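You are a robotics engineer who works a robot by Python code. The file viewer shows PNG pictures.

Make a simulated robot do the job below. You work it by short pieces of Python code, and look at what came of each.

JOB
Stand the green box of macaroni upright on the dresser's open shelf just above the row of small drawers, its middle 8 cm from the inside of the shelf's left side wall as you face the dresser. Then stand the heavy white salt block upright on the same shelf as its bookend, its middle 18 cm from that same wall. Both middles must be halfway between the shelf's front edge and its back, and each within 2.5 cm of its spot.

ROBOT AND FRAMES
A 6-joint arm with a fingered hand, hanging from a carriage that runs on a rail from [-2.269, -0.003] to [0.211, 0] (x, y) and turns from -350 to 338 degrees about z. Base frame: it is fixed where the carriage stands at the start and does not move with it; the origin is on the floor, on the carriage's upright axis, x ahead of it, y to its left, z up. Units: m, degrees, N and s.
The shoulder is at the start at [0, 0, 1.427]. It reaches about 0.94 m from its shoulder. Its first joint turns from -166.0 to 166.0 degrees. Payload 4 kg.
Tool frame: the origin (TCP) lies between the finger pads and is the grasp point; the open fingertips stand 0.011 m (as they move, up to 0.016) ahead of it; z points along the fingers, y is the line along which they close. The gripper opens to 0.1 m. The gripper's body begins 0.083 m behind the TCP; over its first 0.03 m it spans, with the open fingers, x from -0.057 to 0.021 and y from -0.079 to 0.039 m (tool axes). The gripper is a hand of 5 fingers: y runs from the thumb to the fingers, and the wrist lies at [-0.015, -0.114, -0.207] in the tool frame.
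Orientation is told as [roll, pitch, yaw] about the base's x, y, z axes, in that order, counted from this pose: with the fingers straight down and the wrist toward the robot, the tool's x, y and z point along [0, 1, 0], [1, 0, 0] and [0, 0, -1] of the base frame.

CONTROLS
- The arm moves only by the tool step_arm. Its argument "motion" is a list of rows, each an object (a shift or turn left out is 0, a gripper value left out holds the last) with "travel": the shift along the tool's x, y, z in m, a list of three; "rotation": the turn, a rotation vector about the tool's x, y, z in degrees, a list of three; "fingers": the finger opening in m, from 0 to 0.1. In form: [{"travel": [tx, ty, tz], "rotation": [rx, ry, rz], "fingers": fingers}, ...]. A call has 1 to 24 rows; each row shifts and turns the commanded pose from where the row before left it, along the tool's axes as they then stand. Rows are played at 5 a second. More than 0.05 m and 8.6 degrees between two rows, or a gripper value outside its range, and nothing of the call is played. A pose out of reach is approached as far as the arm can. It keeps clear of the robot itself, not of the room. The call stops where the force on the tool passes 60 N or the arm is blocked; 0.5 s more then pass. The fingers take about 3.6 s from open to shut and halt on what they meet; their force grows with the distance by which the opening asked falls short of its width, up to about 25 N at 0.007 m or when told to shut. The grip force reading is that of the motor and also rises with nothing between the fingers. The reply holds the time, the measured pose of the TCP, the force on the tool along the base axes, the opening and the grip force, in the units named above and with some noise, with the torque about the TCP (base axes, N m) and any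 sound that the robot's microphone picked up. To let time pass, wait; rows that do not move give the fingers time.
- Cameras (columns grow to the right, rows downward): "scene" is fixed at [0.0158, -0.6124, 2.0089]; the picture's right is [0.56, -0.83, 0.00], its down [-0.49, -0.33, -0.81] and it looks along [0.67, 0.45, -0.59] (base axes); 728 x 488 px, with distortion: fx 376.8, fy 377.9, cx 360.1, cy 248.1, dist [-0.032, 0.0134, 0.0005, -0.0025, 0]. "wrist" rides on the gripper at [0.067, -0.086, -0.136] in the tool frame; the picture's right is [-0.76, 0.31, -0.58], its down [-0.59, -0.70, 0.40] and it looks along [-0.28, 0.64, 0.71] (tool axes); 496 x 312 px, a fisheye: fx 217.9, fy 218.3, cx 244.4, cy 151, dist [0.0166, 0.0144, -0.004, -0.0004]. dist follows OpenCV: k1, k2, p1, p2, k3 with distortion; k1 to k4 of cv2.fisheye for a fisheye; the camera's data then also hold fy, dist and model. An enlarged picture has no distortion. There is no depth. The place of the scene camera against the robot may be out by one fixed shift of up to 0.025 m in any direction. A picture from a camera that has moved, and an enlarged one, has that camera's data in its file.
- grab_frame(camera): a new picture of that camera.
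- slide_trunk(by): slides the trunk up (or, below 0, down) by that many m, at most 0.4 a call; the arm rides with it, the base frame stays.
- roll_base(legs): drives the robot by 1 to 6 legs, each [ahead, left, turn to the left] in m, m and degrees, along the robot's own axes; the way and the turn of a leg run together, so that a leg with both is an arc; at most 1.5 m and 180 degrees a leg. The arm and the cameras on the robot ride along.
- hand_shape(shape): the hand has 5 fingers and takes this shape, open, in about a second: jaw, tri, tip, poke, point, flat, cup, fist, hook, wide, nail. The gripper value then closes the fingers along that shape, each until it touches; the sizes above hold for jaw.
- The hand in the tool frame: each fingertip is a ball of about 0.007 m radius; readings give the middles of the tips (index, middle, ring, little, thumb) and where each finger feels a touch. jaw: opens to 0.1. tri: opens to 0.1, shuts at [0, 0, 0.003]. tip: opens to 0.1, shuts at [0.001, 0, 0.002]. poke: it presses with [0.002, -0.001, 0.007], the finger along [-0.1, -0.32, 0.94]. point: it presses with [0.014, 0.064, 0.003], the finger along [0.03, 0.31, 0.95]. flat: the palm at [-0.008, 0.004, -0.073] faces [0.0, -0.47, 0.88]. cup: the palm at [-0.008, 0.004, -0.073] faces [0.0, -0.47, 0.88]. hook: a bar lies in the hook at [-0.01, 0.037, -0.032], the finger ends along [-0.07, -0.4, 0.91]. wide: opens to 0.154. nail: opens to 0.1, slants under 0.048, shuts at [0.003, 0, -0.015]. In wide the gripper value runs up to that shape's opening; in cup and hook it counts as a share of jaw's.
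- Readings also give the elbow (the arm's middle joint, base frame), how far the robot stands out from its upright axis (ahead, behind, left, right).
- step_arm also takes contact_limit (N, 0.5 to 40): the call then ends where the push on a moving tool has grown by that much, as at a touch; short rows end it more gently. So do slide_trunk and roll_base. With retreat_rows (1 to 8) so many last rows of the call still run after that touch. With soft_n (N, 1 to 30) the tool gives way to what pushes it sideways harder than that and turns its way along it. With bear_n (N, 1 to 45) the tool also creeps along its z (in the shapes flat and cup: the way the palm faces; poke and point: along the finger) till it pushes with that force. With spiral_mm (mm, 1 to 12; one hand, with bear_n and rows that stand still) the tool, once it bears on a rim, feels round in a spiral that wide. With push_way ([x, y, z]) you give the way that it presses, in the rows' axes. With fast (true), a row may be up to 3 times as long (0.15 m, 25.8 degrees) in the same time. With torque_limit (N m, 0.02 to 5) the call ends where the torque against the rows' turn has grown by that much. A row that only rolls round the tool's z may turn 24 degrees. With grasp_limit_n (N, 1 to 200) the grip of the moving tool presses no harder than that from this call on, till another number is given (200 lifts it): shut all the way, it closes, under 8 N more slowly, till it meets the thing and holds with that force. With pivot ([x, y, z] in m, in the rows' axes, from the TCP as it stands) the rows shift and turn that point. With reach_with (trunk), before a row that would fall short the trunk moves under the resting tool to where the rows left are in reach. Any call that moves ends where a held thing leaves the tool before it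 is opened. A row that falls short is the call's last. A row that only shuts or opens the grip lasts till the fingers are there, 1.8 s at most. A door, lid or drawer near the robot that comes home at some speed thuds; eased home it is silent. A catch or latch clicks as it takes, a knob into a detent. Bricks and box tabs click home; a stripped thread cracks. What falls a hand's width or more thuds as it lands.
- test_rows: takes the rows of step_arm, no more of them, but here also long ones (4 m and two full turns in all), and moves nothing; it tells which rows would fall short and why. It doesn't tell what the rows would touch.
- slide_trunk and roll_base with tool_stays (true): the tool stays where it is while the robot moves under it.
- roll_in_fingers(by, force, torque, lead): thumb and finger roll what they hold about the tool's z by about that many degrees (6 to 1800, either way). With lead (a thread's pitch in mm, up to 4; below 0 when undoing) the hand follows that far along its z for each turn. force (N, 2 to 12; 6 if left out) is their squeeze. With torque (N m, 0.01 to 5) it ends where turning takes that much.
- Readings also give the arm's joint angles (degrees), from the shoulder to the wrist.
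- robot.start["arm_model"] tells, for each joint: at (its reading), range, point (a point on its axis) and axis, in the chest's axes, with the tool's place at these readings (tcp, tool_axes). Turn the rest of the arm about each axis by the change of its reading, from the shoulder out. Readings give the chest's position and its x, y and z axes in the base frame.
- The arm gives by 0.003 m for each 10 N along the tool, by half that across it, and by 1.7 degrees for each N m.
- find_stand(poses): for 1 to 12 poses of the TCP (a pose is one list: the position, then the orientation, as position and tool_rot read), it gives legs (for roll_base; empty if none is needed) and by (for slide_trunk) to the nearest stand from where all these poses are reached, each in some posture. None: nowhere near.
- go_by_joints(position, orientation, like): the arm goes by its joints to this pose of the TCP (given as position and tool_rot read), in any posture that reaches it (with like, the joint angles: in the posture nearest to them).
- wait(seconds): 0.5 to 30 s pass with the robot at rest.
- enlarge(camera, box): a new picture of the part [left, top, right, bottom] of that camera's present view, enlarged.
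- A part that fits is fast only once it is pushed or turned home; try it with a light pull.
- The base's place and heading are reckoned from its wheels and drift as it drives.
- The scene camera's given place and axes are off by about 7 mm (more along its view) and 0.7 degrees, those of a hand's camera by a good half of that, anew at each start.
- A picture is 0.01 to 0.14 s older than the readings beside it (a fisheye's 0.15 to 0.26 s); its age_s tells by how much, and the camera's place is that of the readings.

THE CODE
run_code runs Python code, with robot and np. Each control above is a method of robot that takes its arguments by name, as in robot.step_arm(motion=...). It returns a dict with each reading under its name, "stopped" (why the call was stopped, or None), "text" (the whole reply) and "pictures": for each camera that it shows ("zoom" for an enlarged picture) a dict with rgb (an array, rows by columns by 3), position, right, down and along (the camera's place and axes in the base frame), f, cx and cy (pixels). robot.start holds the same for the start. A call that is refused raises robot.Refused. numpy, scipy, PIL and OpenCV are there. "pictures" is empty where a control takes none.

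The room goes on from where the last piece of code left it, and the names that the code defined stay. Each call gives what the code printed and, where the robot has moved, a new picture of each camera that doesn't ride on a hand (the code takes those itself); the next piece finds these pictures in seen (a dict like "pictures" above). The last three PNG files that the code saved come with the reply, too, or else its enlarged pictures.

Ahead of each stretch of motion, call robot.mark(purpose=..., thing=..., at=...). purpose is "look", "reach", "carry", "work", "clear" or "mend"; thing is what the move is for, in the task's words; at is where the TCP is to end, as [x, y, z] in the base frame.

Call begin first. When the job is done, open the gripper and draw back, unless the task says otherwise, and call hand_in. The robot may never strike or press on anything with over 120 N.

Request:
begin()

```text
The code runs in /workdir/runs/start0.
clock: 0.0
position: [0.4896, -0.254, 0.9822]
tool_rot: [0.0, 0.1, 0.0]
force: [-0.9, 0.0, -0.3]
moment: [0.0, 0.0, 0.02]
gripper_width: 0.0999
grip_force: 0.0
shape: jaw
fingertips: [[0.006, 0.0554, 0.0], [-0.0105, 0.0572, 0.0034], [-0.0283, 0.0569, -0.0001], [-0.0421, 0.0528, -0.0211], [-0.0001, -0.0582, 0.0029]]
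joint angles: [45.3, 27.5, 0.0, 87.1, -82.8, -64.5, 43.2]
elbow: [0.1483, -0.1448, 1.1146]
trunk travel left (down, up): [-0.54, 0.06]
robot x, y, heading: [-0.0012, -0.0018, 0.1]
stands out: [0.561, 0.1, 0.1, 0.381]
chest position: [0.0005, 0.0007, 1.4274]
chest axes: [[1.0, 0.0, 0.0], [0.0, 1.0, 0.0], [0.0, 0.0, 1.0]]
at 0 s; pictures: scene
```

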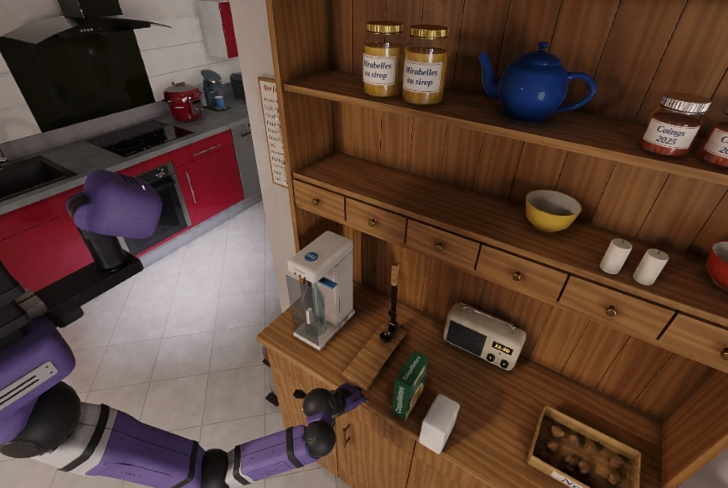

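```python
print(robot.start.keys())
for k,v in robot.start.items():
    if k not in('pictures','text'): print(k,v)
for k,v in robot.start['pictures'].items():
    print(k,{a:b for a,b in v.items() if a!='rgb'})
from PIL import Image
def save(p,name,scale=1):
    im=Image.fromarray(np.asarray(p['rgb']).astype(np.uint8))
    if scale!=1: im=im.resize((int(im.width*scale),int(im.height*scale)),Image.LANCZOS)
    im.save(name)
s0=robot.grab_frame(camera='scene')['pictures']['scene']
save(s0,'s0.png',2)
w0=robot.grab_frame(camera='wrist')['pictures']['wrist']
save(w0,'w0.png',2.5)
print({a:b for a,b in w0.items() if a!='rgb'})
z1=robot.enlarge(camera='scene',box=[360,330,500,470])['pictures']['zoom']
print({a:b for a,b in z1.items() if a!='rgb'}, z1['rgb'].shape)
save(z1,'z1.png')
```

```text
dict_keys(['stopped', 'text', 'clock', 'position', 'tool_rot', 'force', 'moment', 'gripper_width', 'grip_force', 'shape', 'fingertips', 'joint angles', 'elbow', 'trunk travel left (down, up)', 'robot x, y, heading', 'stands out', 'chest position', 'chest axes', 'pictures', 'arm_model'])
stopped None
clock 0.0
position [0.4896, -0.254, 0.9822]
tool_rot [0.0, 0.1, 0.0]
force [-0.9, 0.0, -0.3]
moment [0.0, 0.0, 0.02]
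gripper_width 0.0999
grip_force 0.0
shape jaw
fingertips [[0.006, 0.0554, 0.0], [-0.0105, 0.0572, 0.0034], [-0.0283, 0.0569, -0.0001], [-0.0421, 0.0528, -0.0211], [-0.0001, -0.0582, 0.0029]]
joint angles [45.3, 27.5, 0.0, 87.1, -82.8, -64.5, 43.2]
elbow [0.1483, -0.1448, 1.1146]
trunk travel left (down, up) [-0.54, 0.06]
robot x, y, heading [-0.0012, -0.0018, 0.1]
stands out [0.561, 0.1, 0.1, 0.381]
chest position [0.0005, 0.0007, 1.4274]
chest axes [[1.0, 0.0, 0.0], [0.0, 1.0, 0.0], [0.0, 0.0, 1.0]]
arm_model {'at': [45.27, 27.49, 0.0, 87.05, -82.84, -64.52, 43.2], 'range': [[-164.0, 164.0], [-66.0, 124.0], [0.0, 0.0], [2.0, 147.0], [-84.0, 84.0], [-115.0, 115.0], [-172.0, 172.0]], 'point': [[0.0, 0.0, 0.1028], [0.0, 0.0, 0.0], [0.0362, -0.0365, -0.0988], [0.144, -0.1453, -0.3119], [0.3148, -0.3178, -0.2423], [0.3761, -0.2695, -0.2383], [0.4182, -0.2696, -0.2942]], 'axis': [[0.0, 0.0, -1.0], [-0.7104, -0.7038, 0.0], [0.0, 0.0, 0.0], [-0.7104, -0.7038, 0.0], [0.2924, -0.2951, -0.9096], [0.5466, -0.7289, 0.4122], [0.6015, -0.0007, -0.7989]], 'slides': [False, False, False, False, False, False, False], 'tcp': [0.4902, -0.2547, -0.4452], 'tool_axes': [[0.0003, 1.0, -0.0006], [1.0, -0.0003, -0.0004], [-0.0004, -0.0006, -1.0]]}
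scene {'position': array([ 0.0158, -0.6124,  2.0089]), 'right': array([ 0.5597, -0.8287,  0.    ]), 'down': array([-0.4904, -0.3312, -0.8061]), 'along': array([ 0.668 ,  0.4512, -0.5918]), 'f': 376.8, 'cx': 360.1, 'cy': 248.1, 'fy': 377.9, 'dist': array([-0.032 ,  0.0134,  0.0005, -0.0025,  0.    ]), 'model': 'radial', 'age_s': 0.054}
wrist {'position': array([ 0.4046, -0.1881,  1.1167]), 'right': array([ 0.3074, -0.7564,  0.5773]), 'down': array([-0.7041, -0.5889, -0.3968]), 'along': array([ 0.6402, -0.2845, -0.7136]), 'f': 217.9, 'cx': 244.4, 'cy': 151.0, 'fy': 218.3, 'dist': array([ 0.0166,  0.0144, -0.004 , -0.0004]), 'model': 'fisheye', 'age_s': 0.153}
{'position': array([ 0.4046, -0.1881,  1.1167]), 'right': array([ 0.3074, -0.7564,  0.5773]), 'down': array([-0.7041, -0.5889, -0.3968]), 'along': array([ 0.6402, -0.2845, -0.7136]), 'f': 217.9, 'cx': 244.4, 'cy': 151.0, 'fy': 218.3, 'dist': array([ 0.0166,  0.0144, -0.004 , -0.0004]), 'model': 'fisheye', 'age_s': 0.153}
{'position': array([ 0.0158, -0.6124,  2.0089]), 'right': array([ 0.5597, -0.8287,  0.    ]), 'down': array([-0.4904, -0.3312, -0.8061]), 'along': array([ 0.668 ,  0.4512, -0.5918]), 'f': 1283.3, 'cx': 121.6, 'cy': -278.5, 'age_s': 0.054} (485, 728, 3)
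at 0 s; pictures: s0.png, w0.png, z1.png
```

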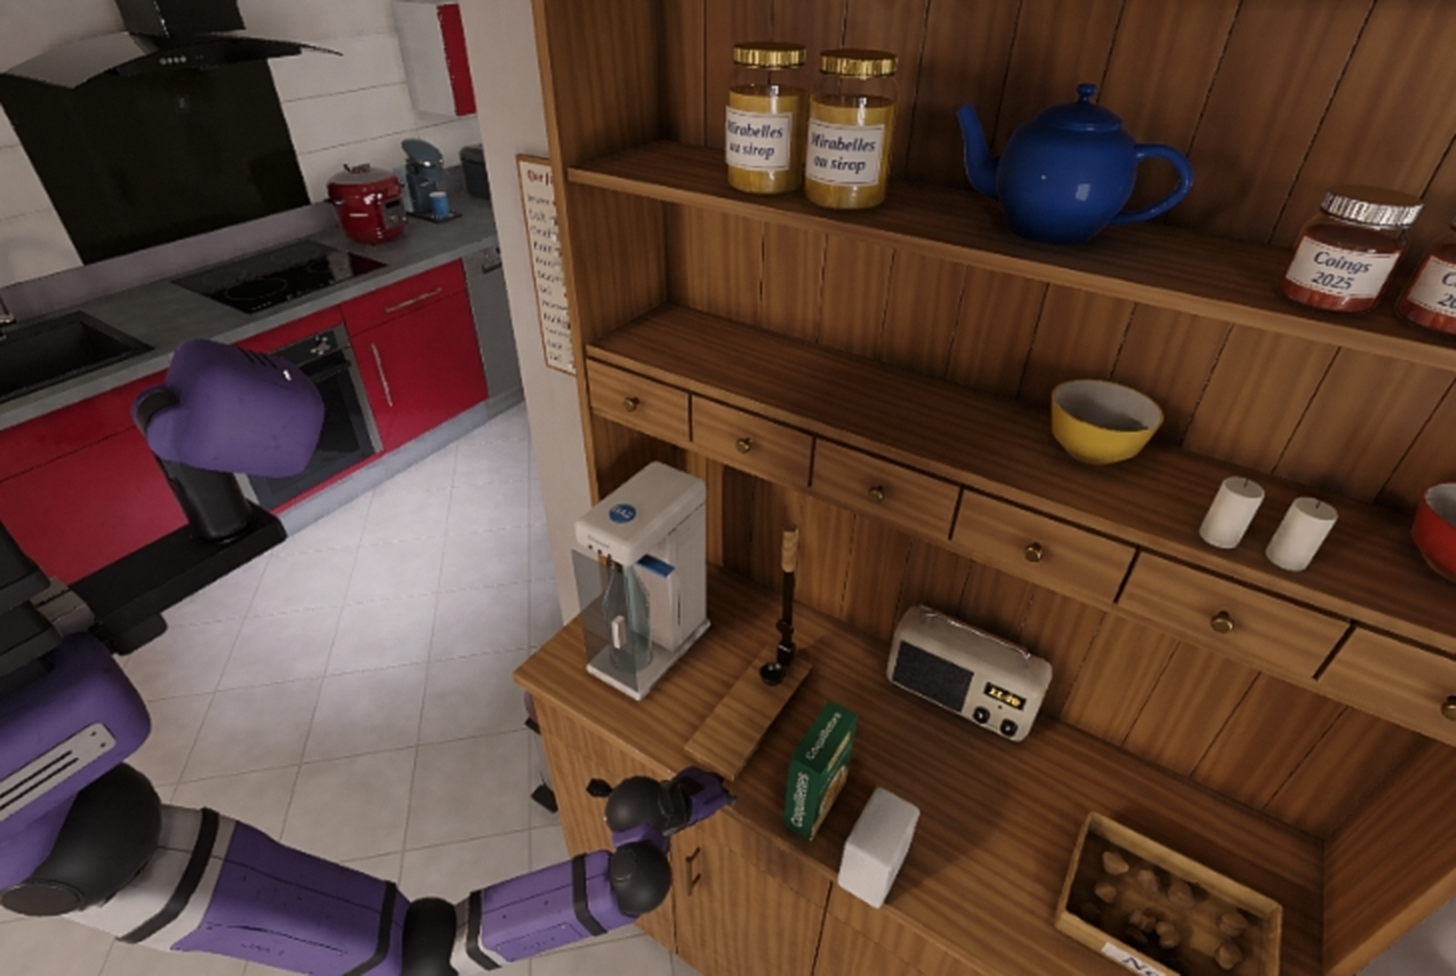

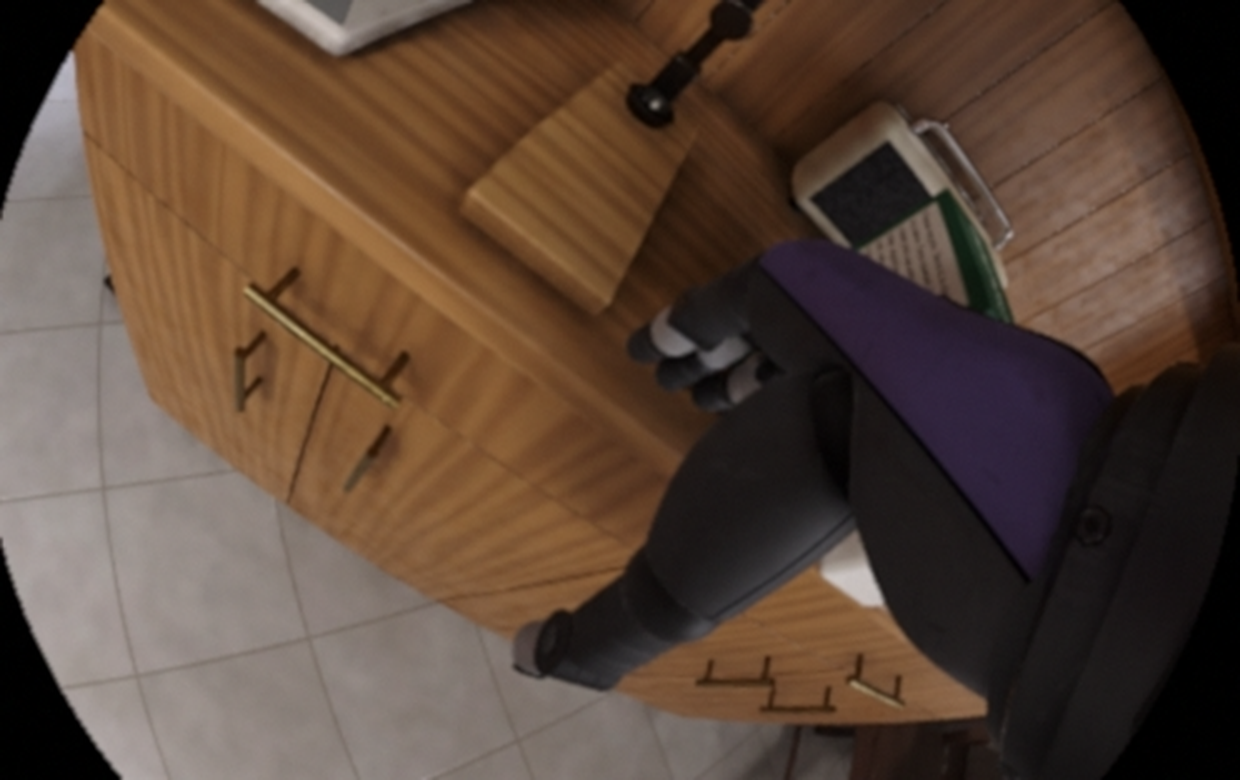

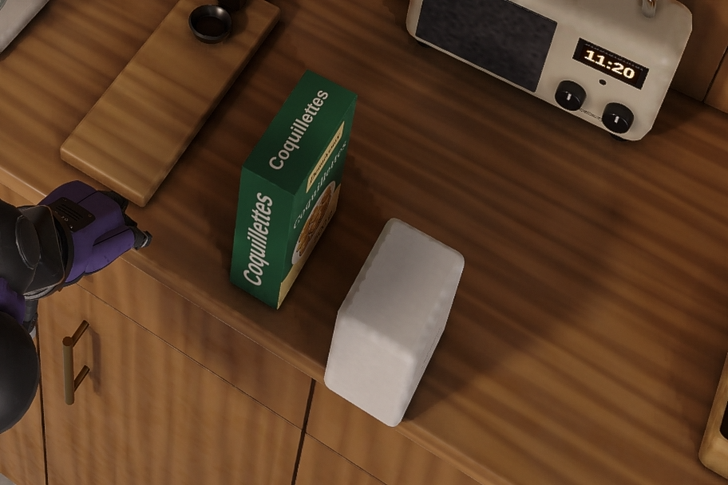

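```python
import cv2
def zoom(cam,box,name):
    z=robot.enlarge(camera=cam,box=box)['pictures']['zoom']
    save(z,name); return z
zA=zoom('scene',[240,300,420,420],'zA.png')
zB=zoom('scene',[270,130,420,230],'zB.png')
zC=zoom('scene',[365,345,485,460],'zC.png')
for z in (zA,zB,zC): print({a:b for a,b in z.items() if a!='rgb'}, z['rgb'].shape)
```

```text
{'position': array([ 0.0158, -0.6124,  2.0089]), 'right': array([ 0.5597, -0.8287,  0.    ]), 'down': array([-0.4904, -0.3312, -0.8061]), 'along': array([ 0.668 ,  0.4512, -0.5918]), 'f': 1513.5, 'cx': 484.4, 'cy': -208.0, 'age_s': 0.054} (485, 728, 3)
{'position': array([ 0.0158, -0.6124,  2.0089]), 'right': array([ 0.5597, -0.8287,  0.    ]), 'down': array([-0.4904, -0.3312, -0.8061]), 'along': array([ 0.668 ,  0.4512, -0.5918]), 'f': 1820.7, 'cx': 436.4, 'cy': 572.1, 'age_s': 0.054} (485, 728, 3)
{'position': array([ 0.0158, -0.6124,  2.0089]), 'right': array([ 0.5597, -0.8287,  0.    ]), 'down': array([-0.4904, -0.3312, -0.8061]), 'along': array([ 0.668 ,  0.4512, -0.5918]), 'f': 1562.4, 'cx': 90.6, 'cy': -401.5, 'age_s': 0.054} (485, 728, 3)
at 0 s; pictures: zA.png, zB.png, zC.png
```

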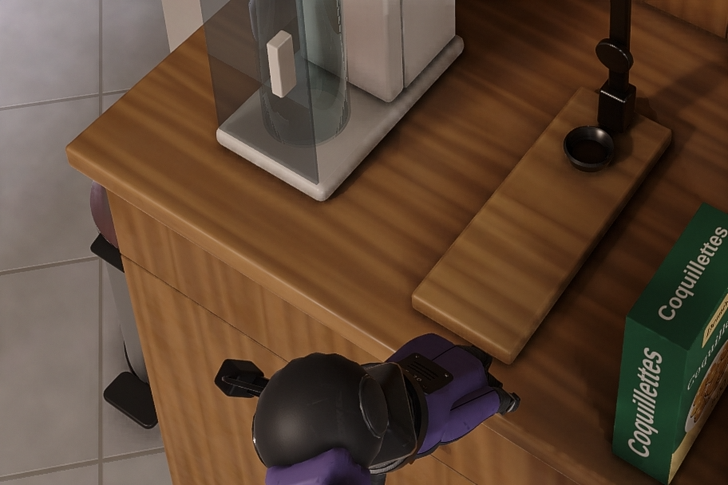

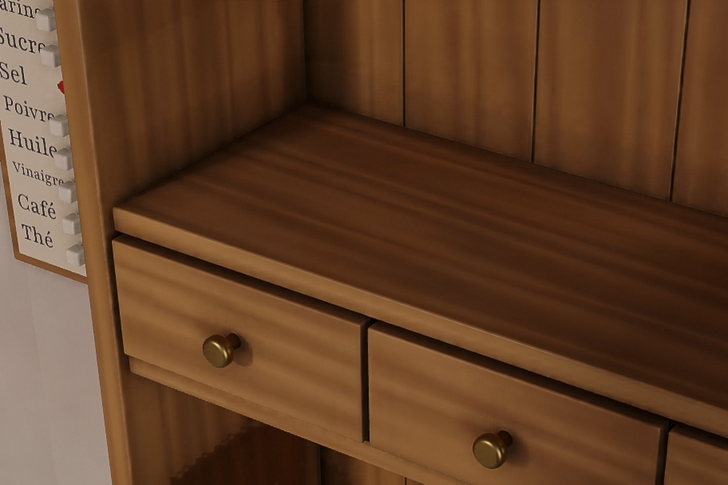

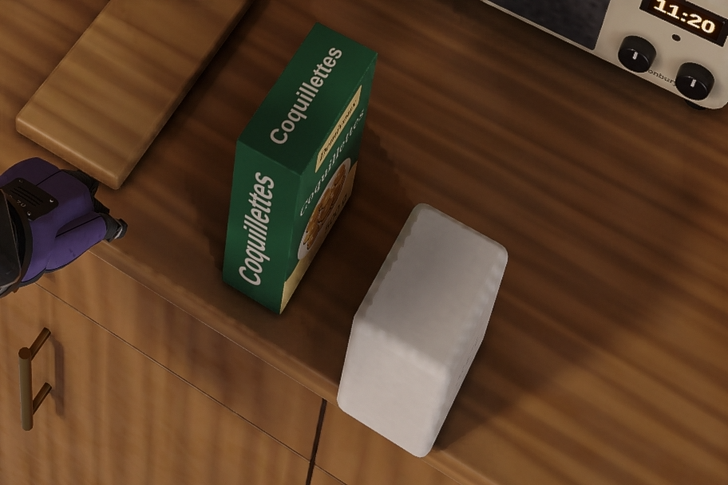

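```python
def ray(p,u,v):
    f=p['f']; fy=p.get('fy',f)
    if 'dist' in p and p.get('dist') is not None:
        K=np.array([[f,0,p['cx']],[0,fy,p['cy']],[0,0,1.]])
        pt=np.array([[[u,v]]],float)
        if p['model']=='fisheye': x,y=cv2.fisheye.undistortPoints(pt,K,np.array(p['dist'],float))[0,0]
        else: x,y=cv2.undistortPoints(pt,K,np.array(p['dist'],float))[0,0]
    else:
        x=(u-p['cx'])/f; y=(v-p['cy'])/fy
    d=x*np.array(p['right'])+y*np.array(p['down'])+np.array(p['along'])
    return np.array(p['position'],float), d/np.linalg.norm(d)
def proj(p,P):
    P=np.atleast_2d(np.array(P,float))-np.array(p['position'])
    Q=np.stack([P@np.array(p['right']),P@np.array(p['down']),P@np.array(p['along'])],1)
    f=p['f']; fy=p.get('fy',f)
    K=np.array([[f,0,p['cx']],[0,fy,p['cy']],[0,0,1.]])
    if p.get('dist') is not None:
        if p['model']=='fisheye': return cv2.fisheye.projectPoints(Q[None],np.zeros(3),np.zeros(3),K,np.array(p['dist'],float))[0][0]
        return cv2.projectPoints(Q,np.zeros(3),np.zeros(3),K,np.array(p['dist'],float))[0][:,0]
    return np.stack([Q[:,0]/Q[:,2]*f+p['cx'],Q[:,1]/Q[:,2]*fy+p['cy']],1)
def tri(*rays):
    A=np.zeros((3,3));b=np.zeros(3)
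    for o,d in rays:
        M=np.eye(3)-np.outer(d,d);A+=M;b+=M@o
    X=np.linalg.solve(A,b)
    return X,[float(np.linalg.norm(np.cross(X-o,d))) for o,d in rays]
def onplane(r,ax,val):
    o,d=r; return o+d*(val-o[ax])/d[ax]
np.set_printoptions(precision=4,suppress=True)
W=lambda u,v: ray(w0,(u+.5)/2.5-.5,(v+.5)/2.5-.5)
print('board FL top',tri(ray(zA,413,295),W(467,193)))
print('board FR bot',tri(ray(zA,510,365),W(598,315)))
print('soda corner',tri(ray(zA,322,201),W(338,56)))
print('cup',tri(ray(zA,589,147),W(650,105)))
print('box top back left',tri(ray(zC,319,22),W(945,190)))
print('counter corner',tri(ray(zA,67,148),W(100,5)))
print('TCP proj',proj(zA,robot.start['position']), 'cam',proj(zA,w0['position']))
zw=zoom('wrist',[0,0,300,190],'zw.png')
print({a:b for a,b in zw.items() if a!='rgb'}, zw['rgb'].shape)
zw2=zoom('wrist',[280,20,440,150],'zw2.png')
print({a:b for a,b in zw2.items() if a!='rgb'}, zw2['rgb'].shape)
```

```text
board FL top (array([ 0.6057, -0.1475,  0.9405]), [0.007583262831079064, 0.007583262831079098])
board FR bot (array([ 0.6033, -0.2403,  0.9312]), [0.003568282512278188, 0.003568282512278148])
soda corner (array([ 0.6652, -0.0097,  0.9056]), [0.010661782203617902, 0.01066178220361786])
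cup (array([ 0.818 , -0.1895,  0.943 ]), [0.008497288864275887, 0.008497288864275768])
box top back left (array([ 0.7153, -0.3429,  1.0842]), [0.005347051045991724, 0.005347051045991866])
counter corner (array([0.6885, 0.357 , 0.739 ]), [0.026498513087344546, 0.026498513087344435])
TCP proj [[440.0461 456.2856]] cam [[277.2665 391.7429]]
{'position': array([ 0.4046, -0.1881,  1.1167]), 'right': array([ 0.3074, -0.7564,  0.5773]), 'down': array([-0.7041, -0.5889, -0.3968]), 'along': array([ 0.6402, -0.2845, -0.7136]), 'f': 202.1, 'cx': 433.4, 'cy': 433.4, 'age_s': 0.153} (496, 496, 3)
{'position': array([ 0.4046, -0.1881,  1.1167]), 'right': array([ 0.3074, -0.7564,  0.5773]), 'down': array([-0.7041, -0.5889, -0.3968]), 'along': array([ 0.6402, -0.2845, -0.7136]), 'f': 387.5, 'cx': -64.0, 'cy': 435.8, 'age_s': 0.153} (496, 496, 3)
at 0 s; pictures: zw.png, zw2.png
```

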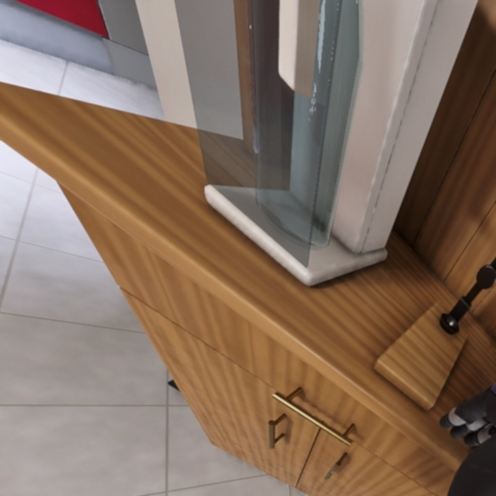

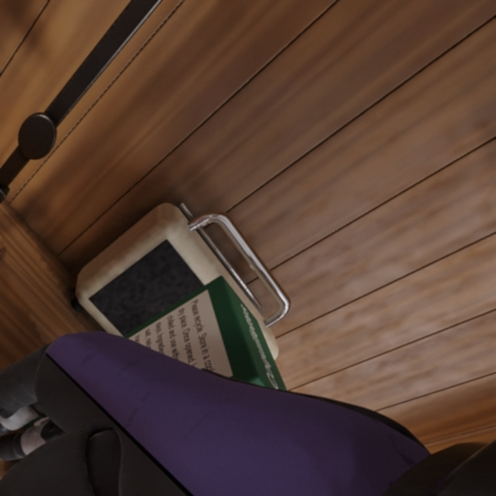

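```python
from scipy.spatial.transform import Rotation as Rot
from PIL import ImageDraw
R0=np.array([[0,1,0],[1,0,0],[0,0,-1.]]).T
def Rof(rpy): return Rot.from_euler('xyz',rpy,degrees=True).as_matrix()@R0
def rpyof(R): return Rot.from_matrix(R@R0.T).as_euler('xyz',degrees=True)
P=np.array(robot.start['position']);R=Rof(robot.start['tool_rot'])
tips=np.array(robot.start['fingertips'])@R.T+P
def mark_img(p,pts,name,scale=2,gamma=1.0,lines=()):
    a=(255*(np.asarray(p['rgb'])/255.)**gamma).astype(np.uint8)
    im=Image.fromarray(a); im=im.resize((int(im.width*scale),int(im.height*scale)),Image.LANCZOS)
    d=ImageDraw.Draw(im)
    if len(pts):
        for i,(u,v) in enumerate(proj(p,pts)):
            u=(u+.5)*scale-.5;v=(v+.5)*scale-.5
            d.ellipse([u-3,v-3,u+3,v+3],outline=(0,255,255)); d.text((u+4,v+2),str(i),fill=(0,255,255))
    for a_,b_ in lines:
        L=np.linspace(a_,b_,30)
        ok=(L-p['position'])@p['along']>0.01
        if ok.sum()<2: continue
        q=(proj(p,L[ok])+.5)*scale-.5
        d.line([tuple(x) for x in q],fill=(0,255,255),width=1)
    im.save(name)
zH=robot.enlarge(camera='scene',box=[280,375,390,460])['pictures']['zoom']
wr=P+R@np.array([-0.015,-0.114,-0.207])
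mark_img(zH,np.vstack([tips,w0['position'],wr]),'zH.png',2,0.6)
mark_img(w0,tips,'w0m.png',2.5,0.7)
print({a:b for a,b in zH.items() if a!='rgb'})
```

```text
{'position': array([ 0.0158, -0.6124,  2.0089]), 'right': array([ 0.5597, -0.8287,  0.    ]), 'down': array([-0.4904, -0.3312, -0.8061]), 'along': array([ 0.668 ,  0.4512, -0.5918]), 'f': 2121.3, 'cx': 504.4, 'cy': -714.4, 'age_s': 0.054}
at 0 s; pictures: zH.png, w0m.png
```

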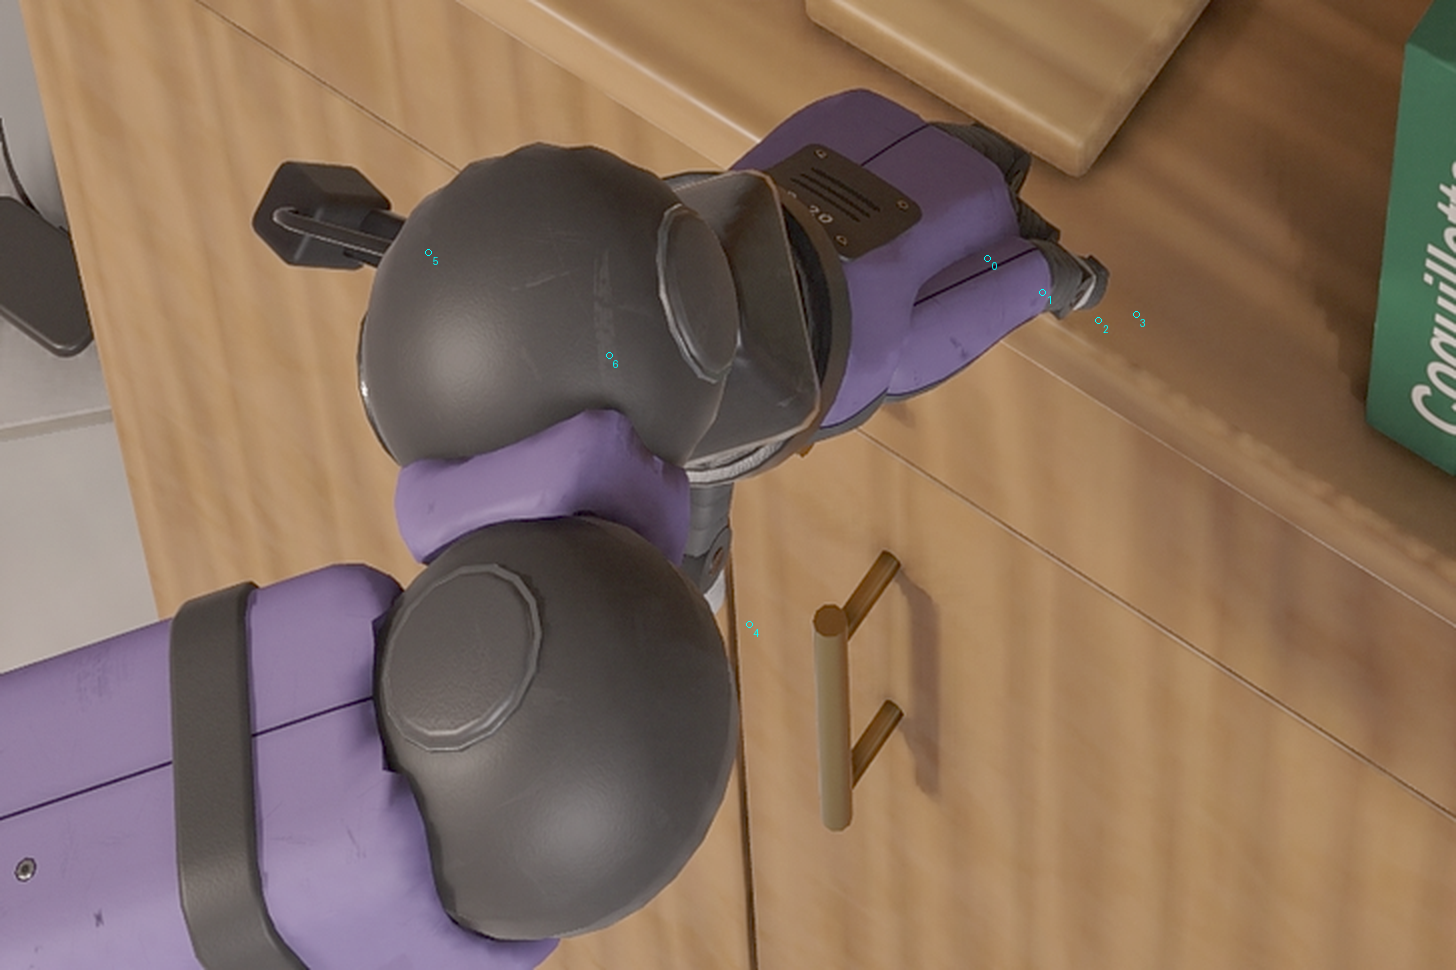

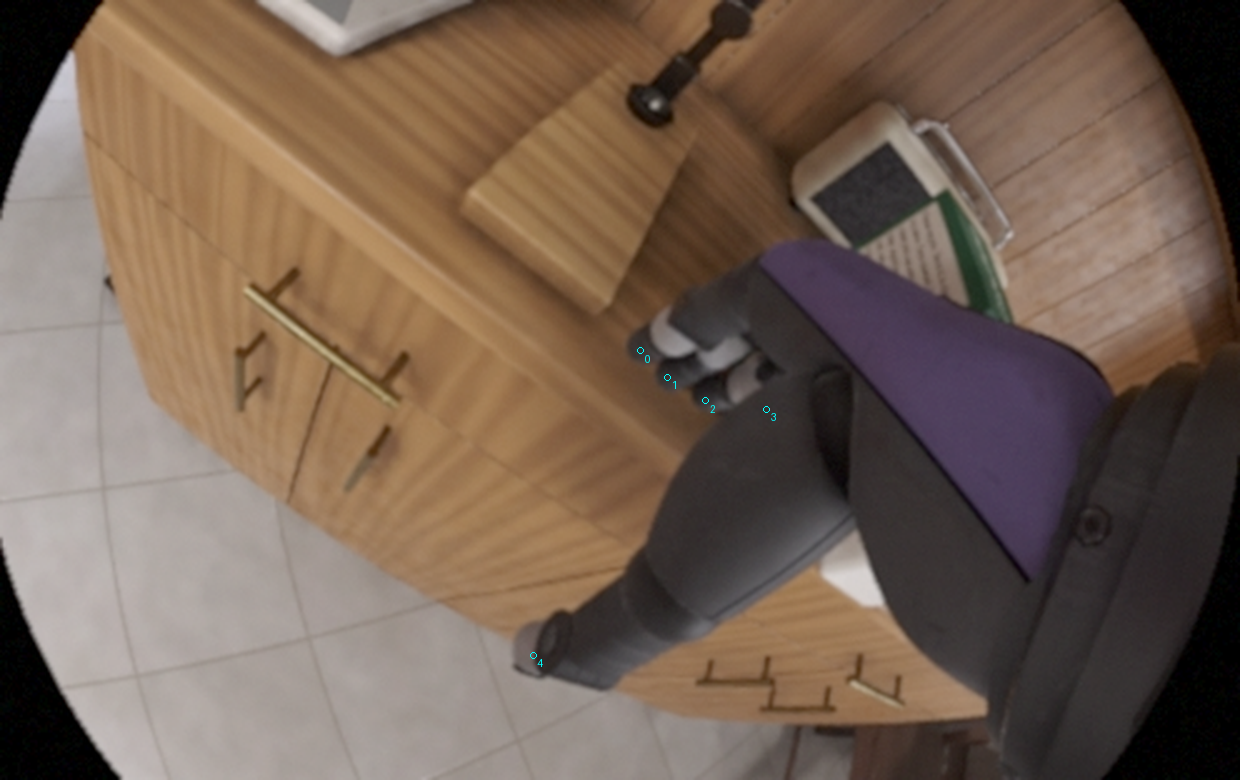

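```python
from scipy.optimize import least_squares
def corr(p,x):
    q=dict(p); Rr=Rot.from_rotvec(x[3:6]).as_matrix()
    q['position']=np.array(p['position'])+x[:3]
    for k in('right','down','along'): q[k]=Rr@np.array(p[k])
    return q
sc=lambda u,v,s:((u+.5)/s-.5,(v+.5)/s-.5)
pairs=[((zA,413,295),(w0,*sc(467,193,2.5))),((zA,510,365),(w0,*sc(598,315,2.5))),((zA,322,201),(zw,311,286)),
((zA,589,147),(w0,*sc(650,105,2.5))),((zC,319,22),(zw2,221,276)),((zA,217,134),(zw,206,190)),((zA,463,44),(zw,386,253)),((zA,614,54),(zw2,36,136))]
known=[(tips[4],(zH,*sc(703,590,2))),(tips[3],(zH,*sc(1088,282,2)))]
def res(x):
    r=[]
    for a,b in pairs:
        o1,d1=ray(corr(a[0],x),*a[1:]);o2,d2=ray(*b)
        n=np.cross(d1,d2);n/=np.linalg.norm(n); r.append(n@(o1-o2)/0.003)
    for X,a in known:
        o,d=ray(corr(a[0],x),*a[1:]); r+=list(np.cross(X-o,d)/0.003)
    r+=list(x[:3]/0.014)+list(x[3:]/np.radians(0.5))
    return np.array(r)
sol=least_squares(res,np.zeros(6),x_scale=0.01,diff_step=None);xs=sol.x;print(xs[:3],np.degrees(xs[3:]),res(xs))
S=lambda p,u,v: ray(corr(p,xs),u,v)
for a,b in pairs: print(tri(S(*a),ray(*b)))
for zc in (0.90,0.92):
    print('counter z',zc)
    print(' corner',onplane(S(zA,67,148),2,zc),'edge',onplane(S(zA,380,337),2,zc),onplane(S(zC,470,478),2,zc))
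    a=onplane(S(zC,223,281),2,zc);b=onplane(S(zC,279,315),2,zc);c=onplane(S(zC,351,193),2,zc)
    print(' box bottom',a,b,c)
    t=onplane(S(zC,301,173),0,b[0]);print(' top',t)
    print([onplane(S(zC,*q),2,t[2]) for q in[(237,141),(301,173),(377,53),(319,22)]])
    a=onplane(S(zC,335,405),2,zc);b=onplane(S(zC,425,461),2,zc)
    print(' salt bottom',a,b)
    t=onplane(S(zC,447,368),0,b[0]);print(' top',t)
    print([onplane(S(zC,*q),2,t[2]) for q in[(351,318),(447,368),(511,249),(419,200)]])
```

```text
[ 0.0024 -0.0011 -0.0087] [-0.4795 -0.0938 -0.3559] [-0.2583  0.5485 -1.6486 -0.2061  0.7311 -0.2833  0.5209 -0.106  -0.4115
 -0.7402 -0.4272 -0.2371 -0.3516 -0.2366  0.1736 -0.0801 -0.619  -0.9589
 -0.1876 -0.7119]
(array([ 0.6234, -0.1495,  0.9182]), [0.00038748244949357835, 0.00038748244949370194])
(array([ 0.6193, -0.2478,  0.9108]), [0.0008227030676175764, 0.0008227030676176512])
(array([ 0.6609, -0.0256,  0.9118]), [0.002472965725916049, 0.0024729657259157925])
(array([ 0.8293, -0.1965,  0.9331]), [0.00030919711199772017, 0.0003091971119978472])
(array([ 0.7207, -0.3526,  1.0818]), [0.001096671444031958, 0.0010966714440318816])
(array([0.6644, 0.1027, 0.9151]), [0.00042499436159840757, 0.000424994361598561])
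(array([ 0.8825, -0.0217,  0.9189]), [0.0007812965934332037, 0.0007812965934332114])
(array([ 0.8635, -0.1967,  1.0233]), [0.00015897710810648324, 0.00015897710810657673])
counter z 0.9
 corner [0.5829 0.2165 0.9   ] edge [ 0.5862 -0.1422  0.9   ] [ 0.5761 -0.5593  0.9   ]
 box bottom [ 0.6052 -0.3513  0.9   ] [ 0.6052 -0.3984  0.9   ] [ 0.7247 -0.3982  0.9   ]
 top [ 0.6052 -0.3989  1.0779]
[array([ 0.6027, -0.3517,  1.0779]), array([ 0.6052, -0.3989,  1.0779]), array([ 0.7215, -0.3992,  1.0779]), array([ 0.7227, -0.3524,  1.0779])]
 salt bottom [ 0.5692 -0.4618  0.9   ] [ 0.5694 -0.5296  0.9   ]
 top [ 0.5694 -0.527   1.0208]
[array([ 0.5652, -0.4619,  1.0208]), array([ 0.5694, -0.527 ,  1.0208]), array([ 0.6695, -0.5303,  1.0208]), array([ 0.6686, -0.4635,  1.0208])]
counter z 0.92
 corner [0.5727 0.2014 0.92  ] edge [ 0.5759 -0.1508  0.92  ] [ 0.5659 -0.5603  0.92  ]
 box bottom [ 0.5945 -0.356   0.92  ] [ 0.5946 -0.4023  0.92  ] [ 0.7118 -0.4021  0.92  ]
 top [ 0.5946 -0.4028  1.0947]
[array([ 0.5921, -0.3564,  1.0947]), array([ 0.5946, -0.4028,  1.0947]), array([ 0.7087, -0.4031,  1.0947]), array([ 0.7099, -0.3572,  1.0947])]
 salt bottom [ 0.5592 -0.4646  0.92  ] [ 0.5594 -0.5311  0.92  ]
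 top [ 0.5594 -0.5286  1.0386]
[array([ 0.5552, -0.4646,  1.0386]), array([ 0.5594, -0.5286,  1.0386]), array([ 0.6577, -0.5318,  1.0386]), array([ 0.6568, -0.4662,  1.0386])]
at 0 s; pictures: none, as the robot has not moved
```

```python
zD=robot.enlarge(camera='scene',box=[560,350,728,488])['pictures']['zoom'];mark_img(zD,[],'zD.png',1.5,0.6)
zE=robot.enlarge(camera='scene',box=[260,200,460,335])['pictures']['zoom'];mark_img(zE,[],'zE.png',1.5,0.6)
zF=robot.enlarge(camera='scene',box=[250,50,460,190])['pictures']['zoom'];mark_img(zF,[],'zF.png',1.5,0.6)
```

```text
at 0 s; pictures: zD.png, zE.png, zF.png
```

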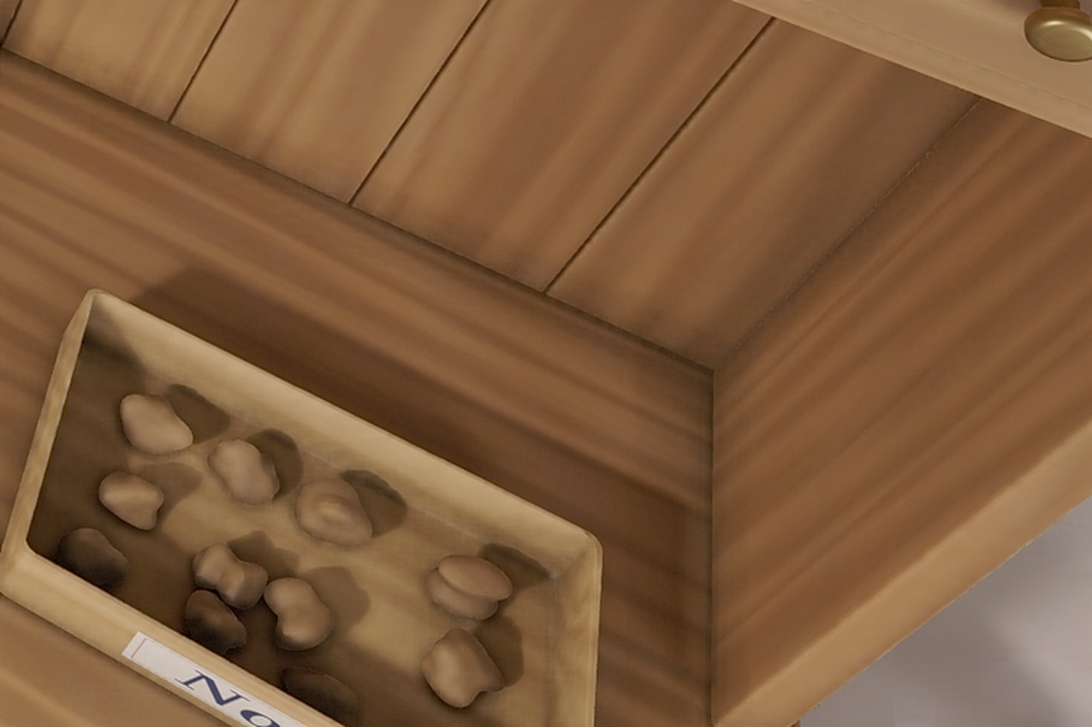

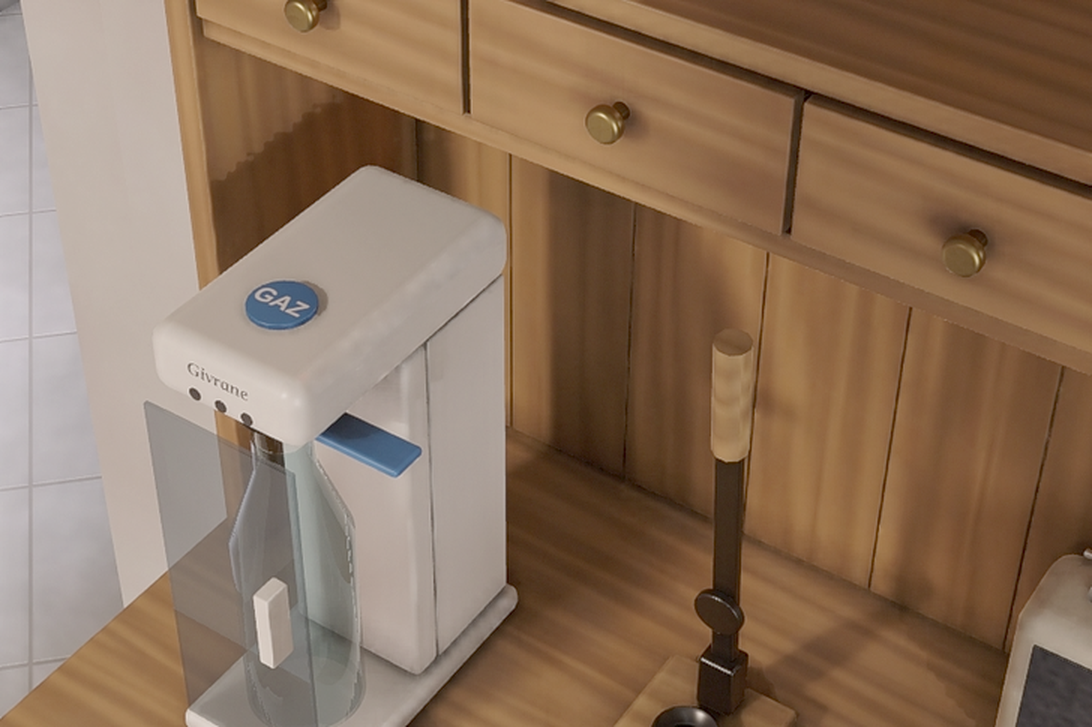

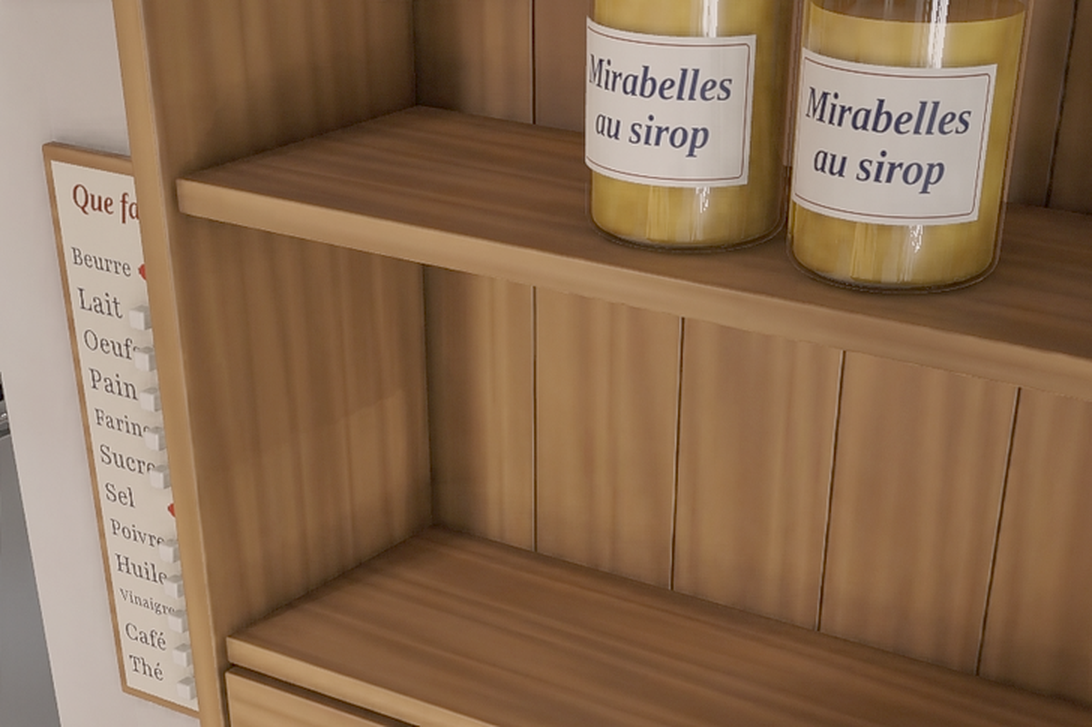

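```python
zc=0.905
bk=[onplane(S(zD,*sc(*q,1.5)),2,zc) for q in[(170,123),(350,205),(546,294),(713,371)]]+[onplane(S(zE,*sc(*q,1.5)),2,zc) for q in[(511,428),(625,480),(869,590),(1005,652)]]
print(np.array(bk))
xb=bk[4][0]
c=onplane(S(zB,307,101),0,xb);print('shelf back left',c)
print([onplane(S(zB,*q),0,xb) for q in[(404,126),(532,163),(670,202)]])
print('front',[onplane(S(zB,*q),2,c[2]) for q in[(113,207),(420,309),(727,410)]])
print('front far',onplane(S(s0,*sc(1440,632,2)),2,c[2]))
u=onplane(S(zF,*sc(417,105,1.5)),0,xb);print('upper shelf back',u)
uf=onplane(S(zF,*sc(178,180,1.5)),2,u[2]);print(uf,onplane(S(zF,*sc(180,212,1.5)),0,uf[0]))
print('soda top',onplane(S(zE,*sc(505,222,1.5)),1,-0.02),onplane(S(zE,*sc(305,385,1.5)),1,-0.02))
print('lever top',onplane(S(zE,*sc(733,342,1.5)),1,-0.1965))
print('radio',onplane(S(s0,*sc(890,690,2)),2,zc),onplane(S(s0,*sc(1020,742,2)),2,zc))
print('bowl',onplane(S(s0,*sc(1100,445,2)),2,c[2]))
zG=robot.enlarge(camera='scene',box=[0,150,380,488])['pictures']['zoom']
am=robot.start['arm_model'];ch=np.array(robot.start['chest position'])
mark_img(corr(zG,xs),np.vstack([np.array(am['point'])+ch,[[0.2,0,1.7],[0.2,0,1.8],[0.2,0,1.6]]]),'zG.png',2,0.6)
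```

```text
[[ 1.0442 -0.7664  0.905 ]
 [ 1.0437 -0.8729  0.905 ]
 [ 1.0433 -0.9802  0.905 ]
 [ 1.0422 -1.0653  0.905 ]
 [ 1.0474  0.0956  0.905 ]
 [ 1.0468 -0.0143  0.905 ]
 [ 1.0468 -0.2284  0.905 ]
 [ 1.0462 -0.3374  0.905 ]]
shelf back left [1.0474 0.1832 1.4758]
[array([1.0474, 0.0956, 1.4771]), array([ 1.0474, -0.0126,  1.4758]), array([ 1.0474, -0.1209,  1.4751])]
front [array([0.8288, 0.1793, 1.4758]), array([ 0.827 , -0.0676,  1.4758]), array([ 0.8265, -0.2726,  1.4758])]
front far [ 0.8225 -0.924   1.4758]
upper shelf back [1.0474 0.1837 1.7469]
[0.821  0.1719 1.7469] [0.821  0.1729 1.7305]
soda top [ 0.8737 -0.02    1.2597] [ 0.6755 -0.02    1.2636]
lever top [ 0.8526 -0.1965  1.2568]
radio [ 0.9376 -0.3832  0.905 ] [ 0.9584 -0.6158  0.905 ]
bowl [ 0.9872 -0.5727  1.4758]
at 0 s; pictures: zG.png
```

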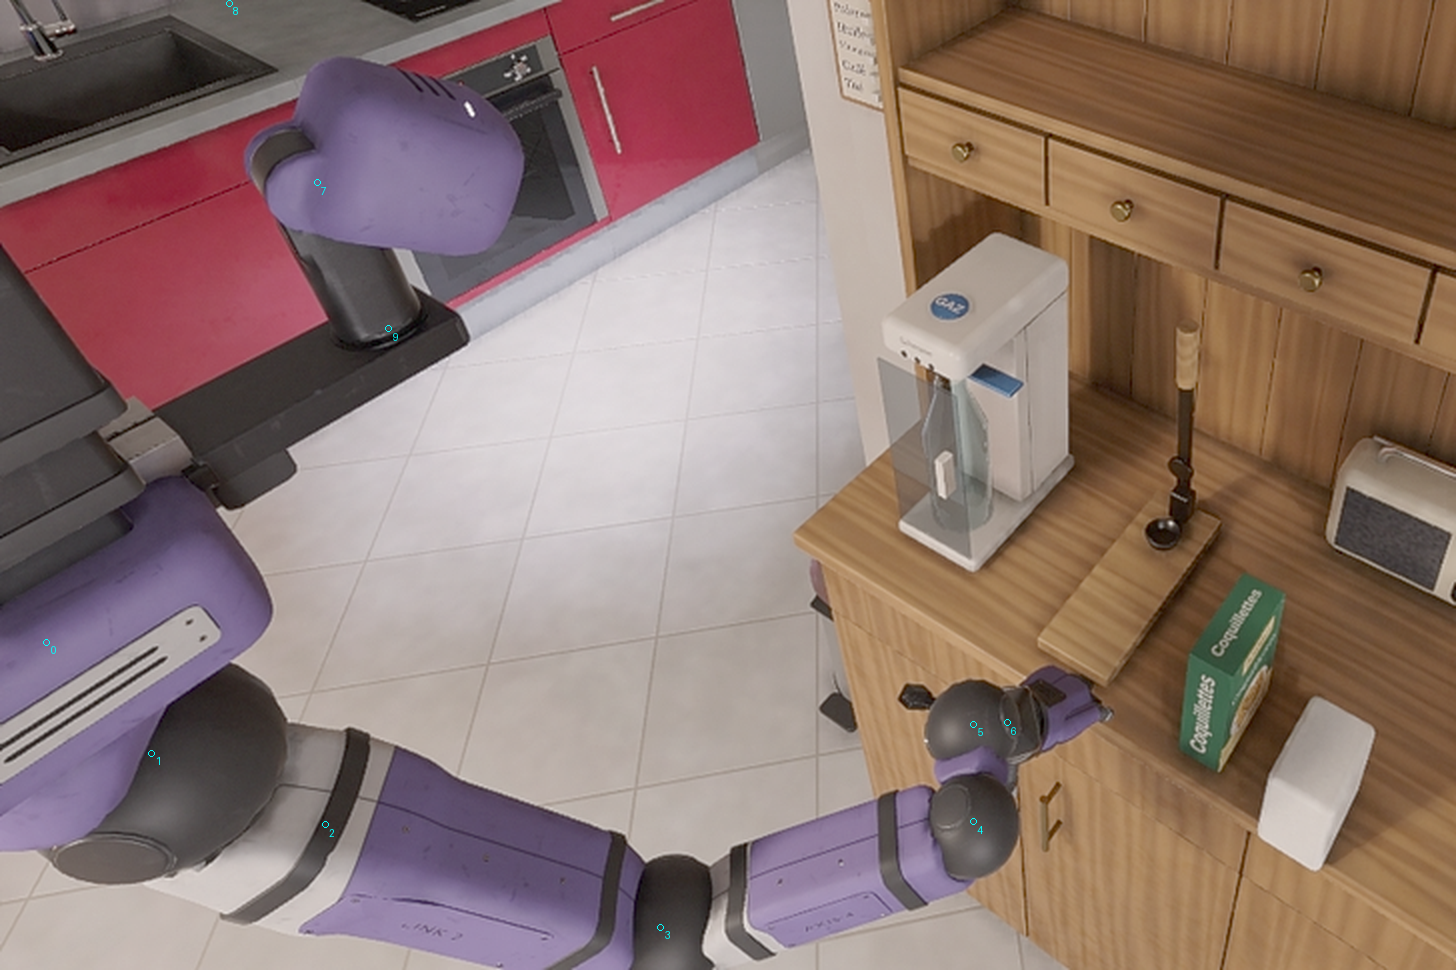

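```python
idx=[0,1,3,4,5,6]
AT=np.array(am['at'])[idx];RG=np.array(am['range'])[idx];PT=np.array(am['point'])[idx];AX=np.array(am['axis'])[idx];AX=AX/np.linalg.norm(AX,axis=1)[:,None]
T0p=np.array(am['tcp']);T0R=np.array(am['tool_axes']).T
def rotm(a,t):
    K=np.array([[0,-a[2],a[1]],[a[2],0,-a[0]],[-a[1],a[0],0]]);return np.eye(3)+np.sin(t)*K+(1-np.cos(t))*K@K
def fk(q,chest=np.zeros(3),full=False):
    Rm=np.eye(3);t=np.zeros(3);pts=[];axs=[]
    for i in range(6):
        pts.append(Rm@PT[i]+t+chest);axs.append(Rm@AX[i])
        Ri=rotm(AX[i],np.radians(q[i]-AT[i]));ti=PT[i]-Ri@PT[i]
        t=Rm@ti+t;Rm=Rm@Ri
    p=Rm@T0p+t+chest;Rr=Rm@T0R
    return (p,Rr,np.array(pts),np.array(axs)) if full else (p,Rr)
def ik(p,Rt,q0,chest,n=60):
    q=np.array(q0,float)
    for _ in range(n):
        pc,Rc,pts,axs=fk(q,chest,True)
        e=np.r_[p-pc,0.3*Rot.from_matrix(Rt@Rc.T).as_rotvec()]
        J=np.vstack([np.cross(axs,pc-pts).T,0.3*axs.T])
        if np.linalg.norm(e)<1e-5:break
        dq=np.degrees(np.linalg.solve(J.T@J+1e-5*np.eye(6),J.T@e))
        m=np.abs(dq).max()
        if m>20:dq*=20/m
        q+=dq
    return q,np.linalg.norm(e),np.linalg.svd(J)[1][-1]
def margin(q): return np.minimum(q-RG[:,0],RG[:,1]-q).min()
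rng=np.random.default_rng(0)
def allik(p,Rt,chest,n=25):
    out=[]
    for _ in range(n):
        q,e,s=ik(np.array(p),Rt,rng.uniform(RG[:,0],RG[:,1]),chest,40)
        q=(q+180)%360-180
        if e<1e-4 and margin(q)>-8 and not any(np.abs(q-o).max()<1 for o in out): out.append(q)
    return out
def Rg(pitch=0,yaw=0,flip=False):
    Rb=np.array([[0,0,1],[0,-1,0],[1,0,0.]]).T
    if flip: Rb=Rb@np.diag([-1,-1,1.])
    return rotm([0,0,1],np.radians(yaw))@rotm([0,1,0],np.radians(pitch))@Rb
chest=np.array([0.2,0,1.46])
for flip in(False,True):
  for pitch in(0,15,30):
    print('flip',flip,'pitch',pitch)
    for nm,p in[('prebox',[0.56,-0.376,1.02]),('box',[0.645,-0.376,1.01]),('presalt',[0.53,-0.496,1.0]),('salt',[0.616,-0.496,0.99]),('preB',[0.73,0.1,1.6]),('B',[0.92,0.1,1.58]),('preS',[0.75,0,1.58]),('S',[0.937,0,1.56])]:
        print('  ',nm,[(np.round(q).astype(int).tolist(),round(margin(q))) for q in allik(p,Rg(pitch,0,flip),chest,14)])
```

```text
flip False pitch 0
   prebox [([67, -7, 89, -30, 7, 86], 54), ([-130, -72, 88, -41, -110, -50], -6)]
   box [([-139, -72, 77, -34, -96, -56], -6), ([51, 0, 80, -14, 10, 88], 66), ([-145, -61, 61, -87, -88, -3], -3)]
   presalt [([80, 12, 62, -44, 12, 79], 40), ([-97, -59, 46, 78, -43, -163], 6)]
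   salt [([67, 18, 52, -31, 17, 80], 50), ([-110, -58, 37, 62, -51, -146], 8)]
   preB [([-45, 65, 118, 90, -8, -2], -6)]
   B [([-31, 70, 73, 76, -18, 38], 8)]
   preS []
   S [([-20, 65, 81, 70, -27, 39], 14)]
flip False pitch 15
   prebox [([66, -8, 100, -28, -13, 82], 47)]
   box [([50, -1, 91, -12, -12, 81], 56)]
   presalt [([79, 9, 77, -40, -9, 78], 44), ([-98, -73, 69, 70, -43, -173], -7)]
   salt [([66, 14, 69, -27, -5, 77], 57)]
   preB []
   B [([-31, 81, 63, 87, -24, 26], -3)]
   preS []
   S [([-20, 75, 72, 83, -33, 22], 1)]
flip False pitch 30
   prebox [([62, -7, 108, -23, -34, 75], 39)]
   box [([47, 0, 98, -6, -32, 72], 49)]
   presalt [([76, 8, 87, -36, -28, 74], 48)]
   salt [([63, 13, 79, -22, -25, 72], 62)]
   preB []
   B []
   preS []
   S []
flip True pitch 0
   prebox []
   box []
   presalt []
   salt []
   preB [([-10, 64, 130, 64, -120, -151], -5)]
   B [([10, 68, 87, -69, -39, -32], 15)]
   preS []
   S [([20, 69, 79, -71, -28, -37], 13)]
flip True pitch 15
   prebox []
   box []
   presalt []
   salt []
   preB []
   B [([10, 80, 75, -82, -43, -15], 2)]
   preS []
   S [([20, 80, 66, -82, -33, -23], 2)]
flip True pitch 30
   prebox []
   box []
   presalt []
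   salt []
   preB []
   B [([10, 92, 53, -90, -45, -7], -6)]
   preS []
   S [([19, 94, 42, -88, -37, -20], -4)]
at 0 s; pictures: none, as the robot has not moved
```

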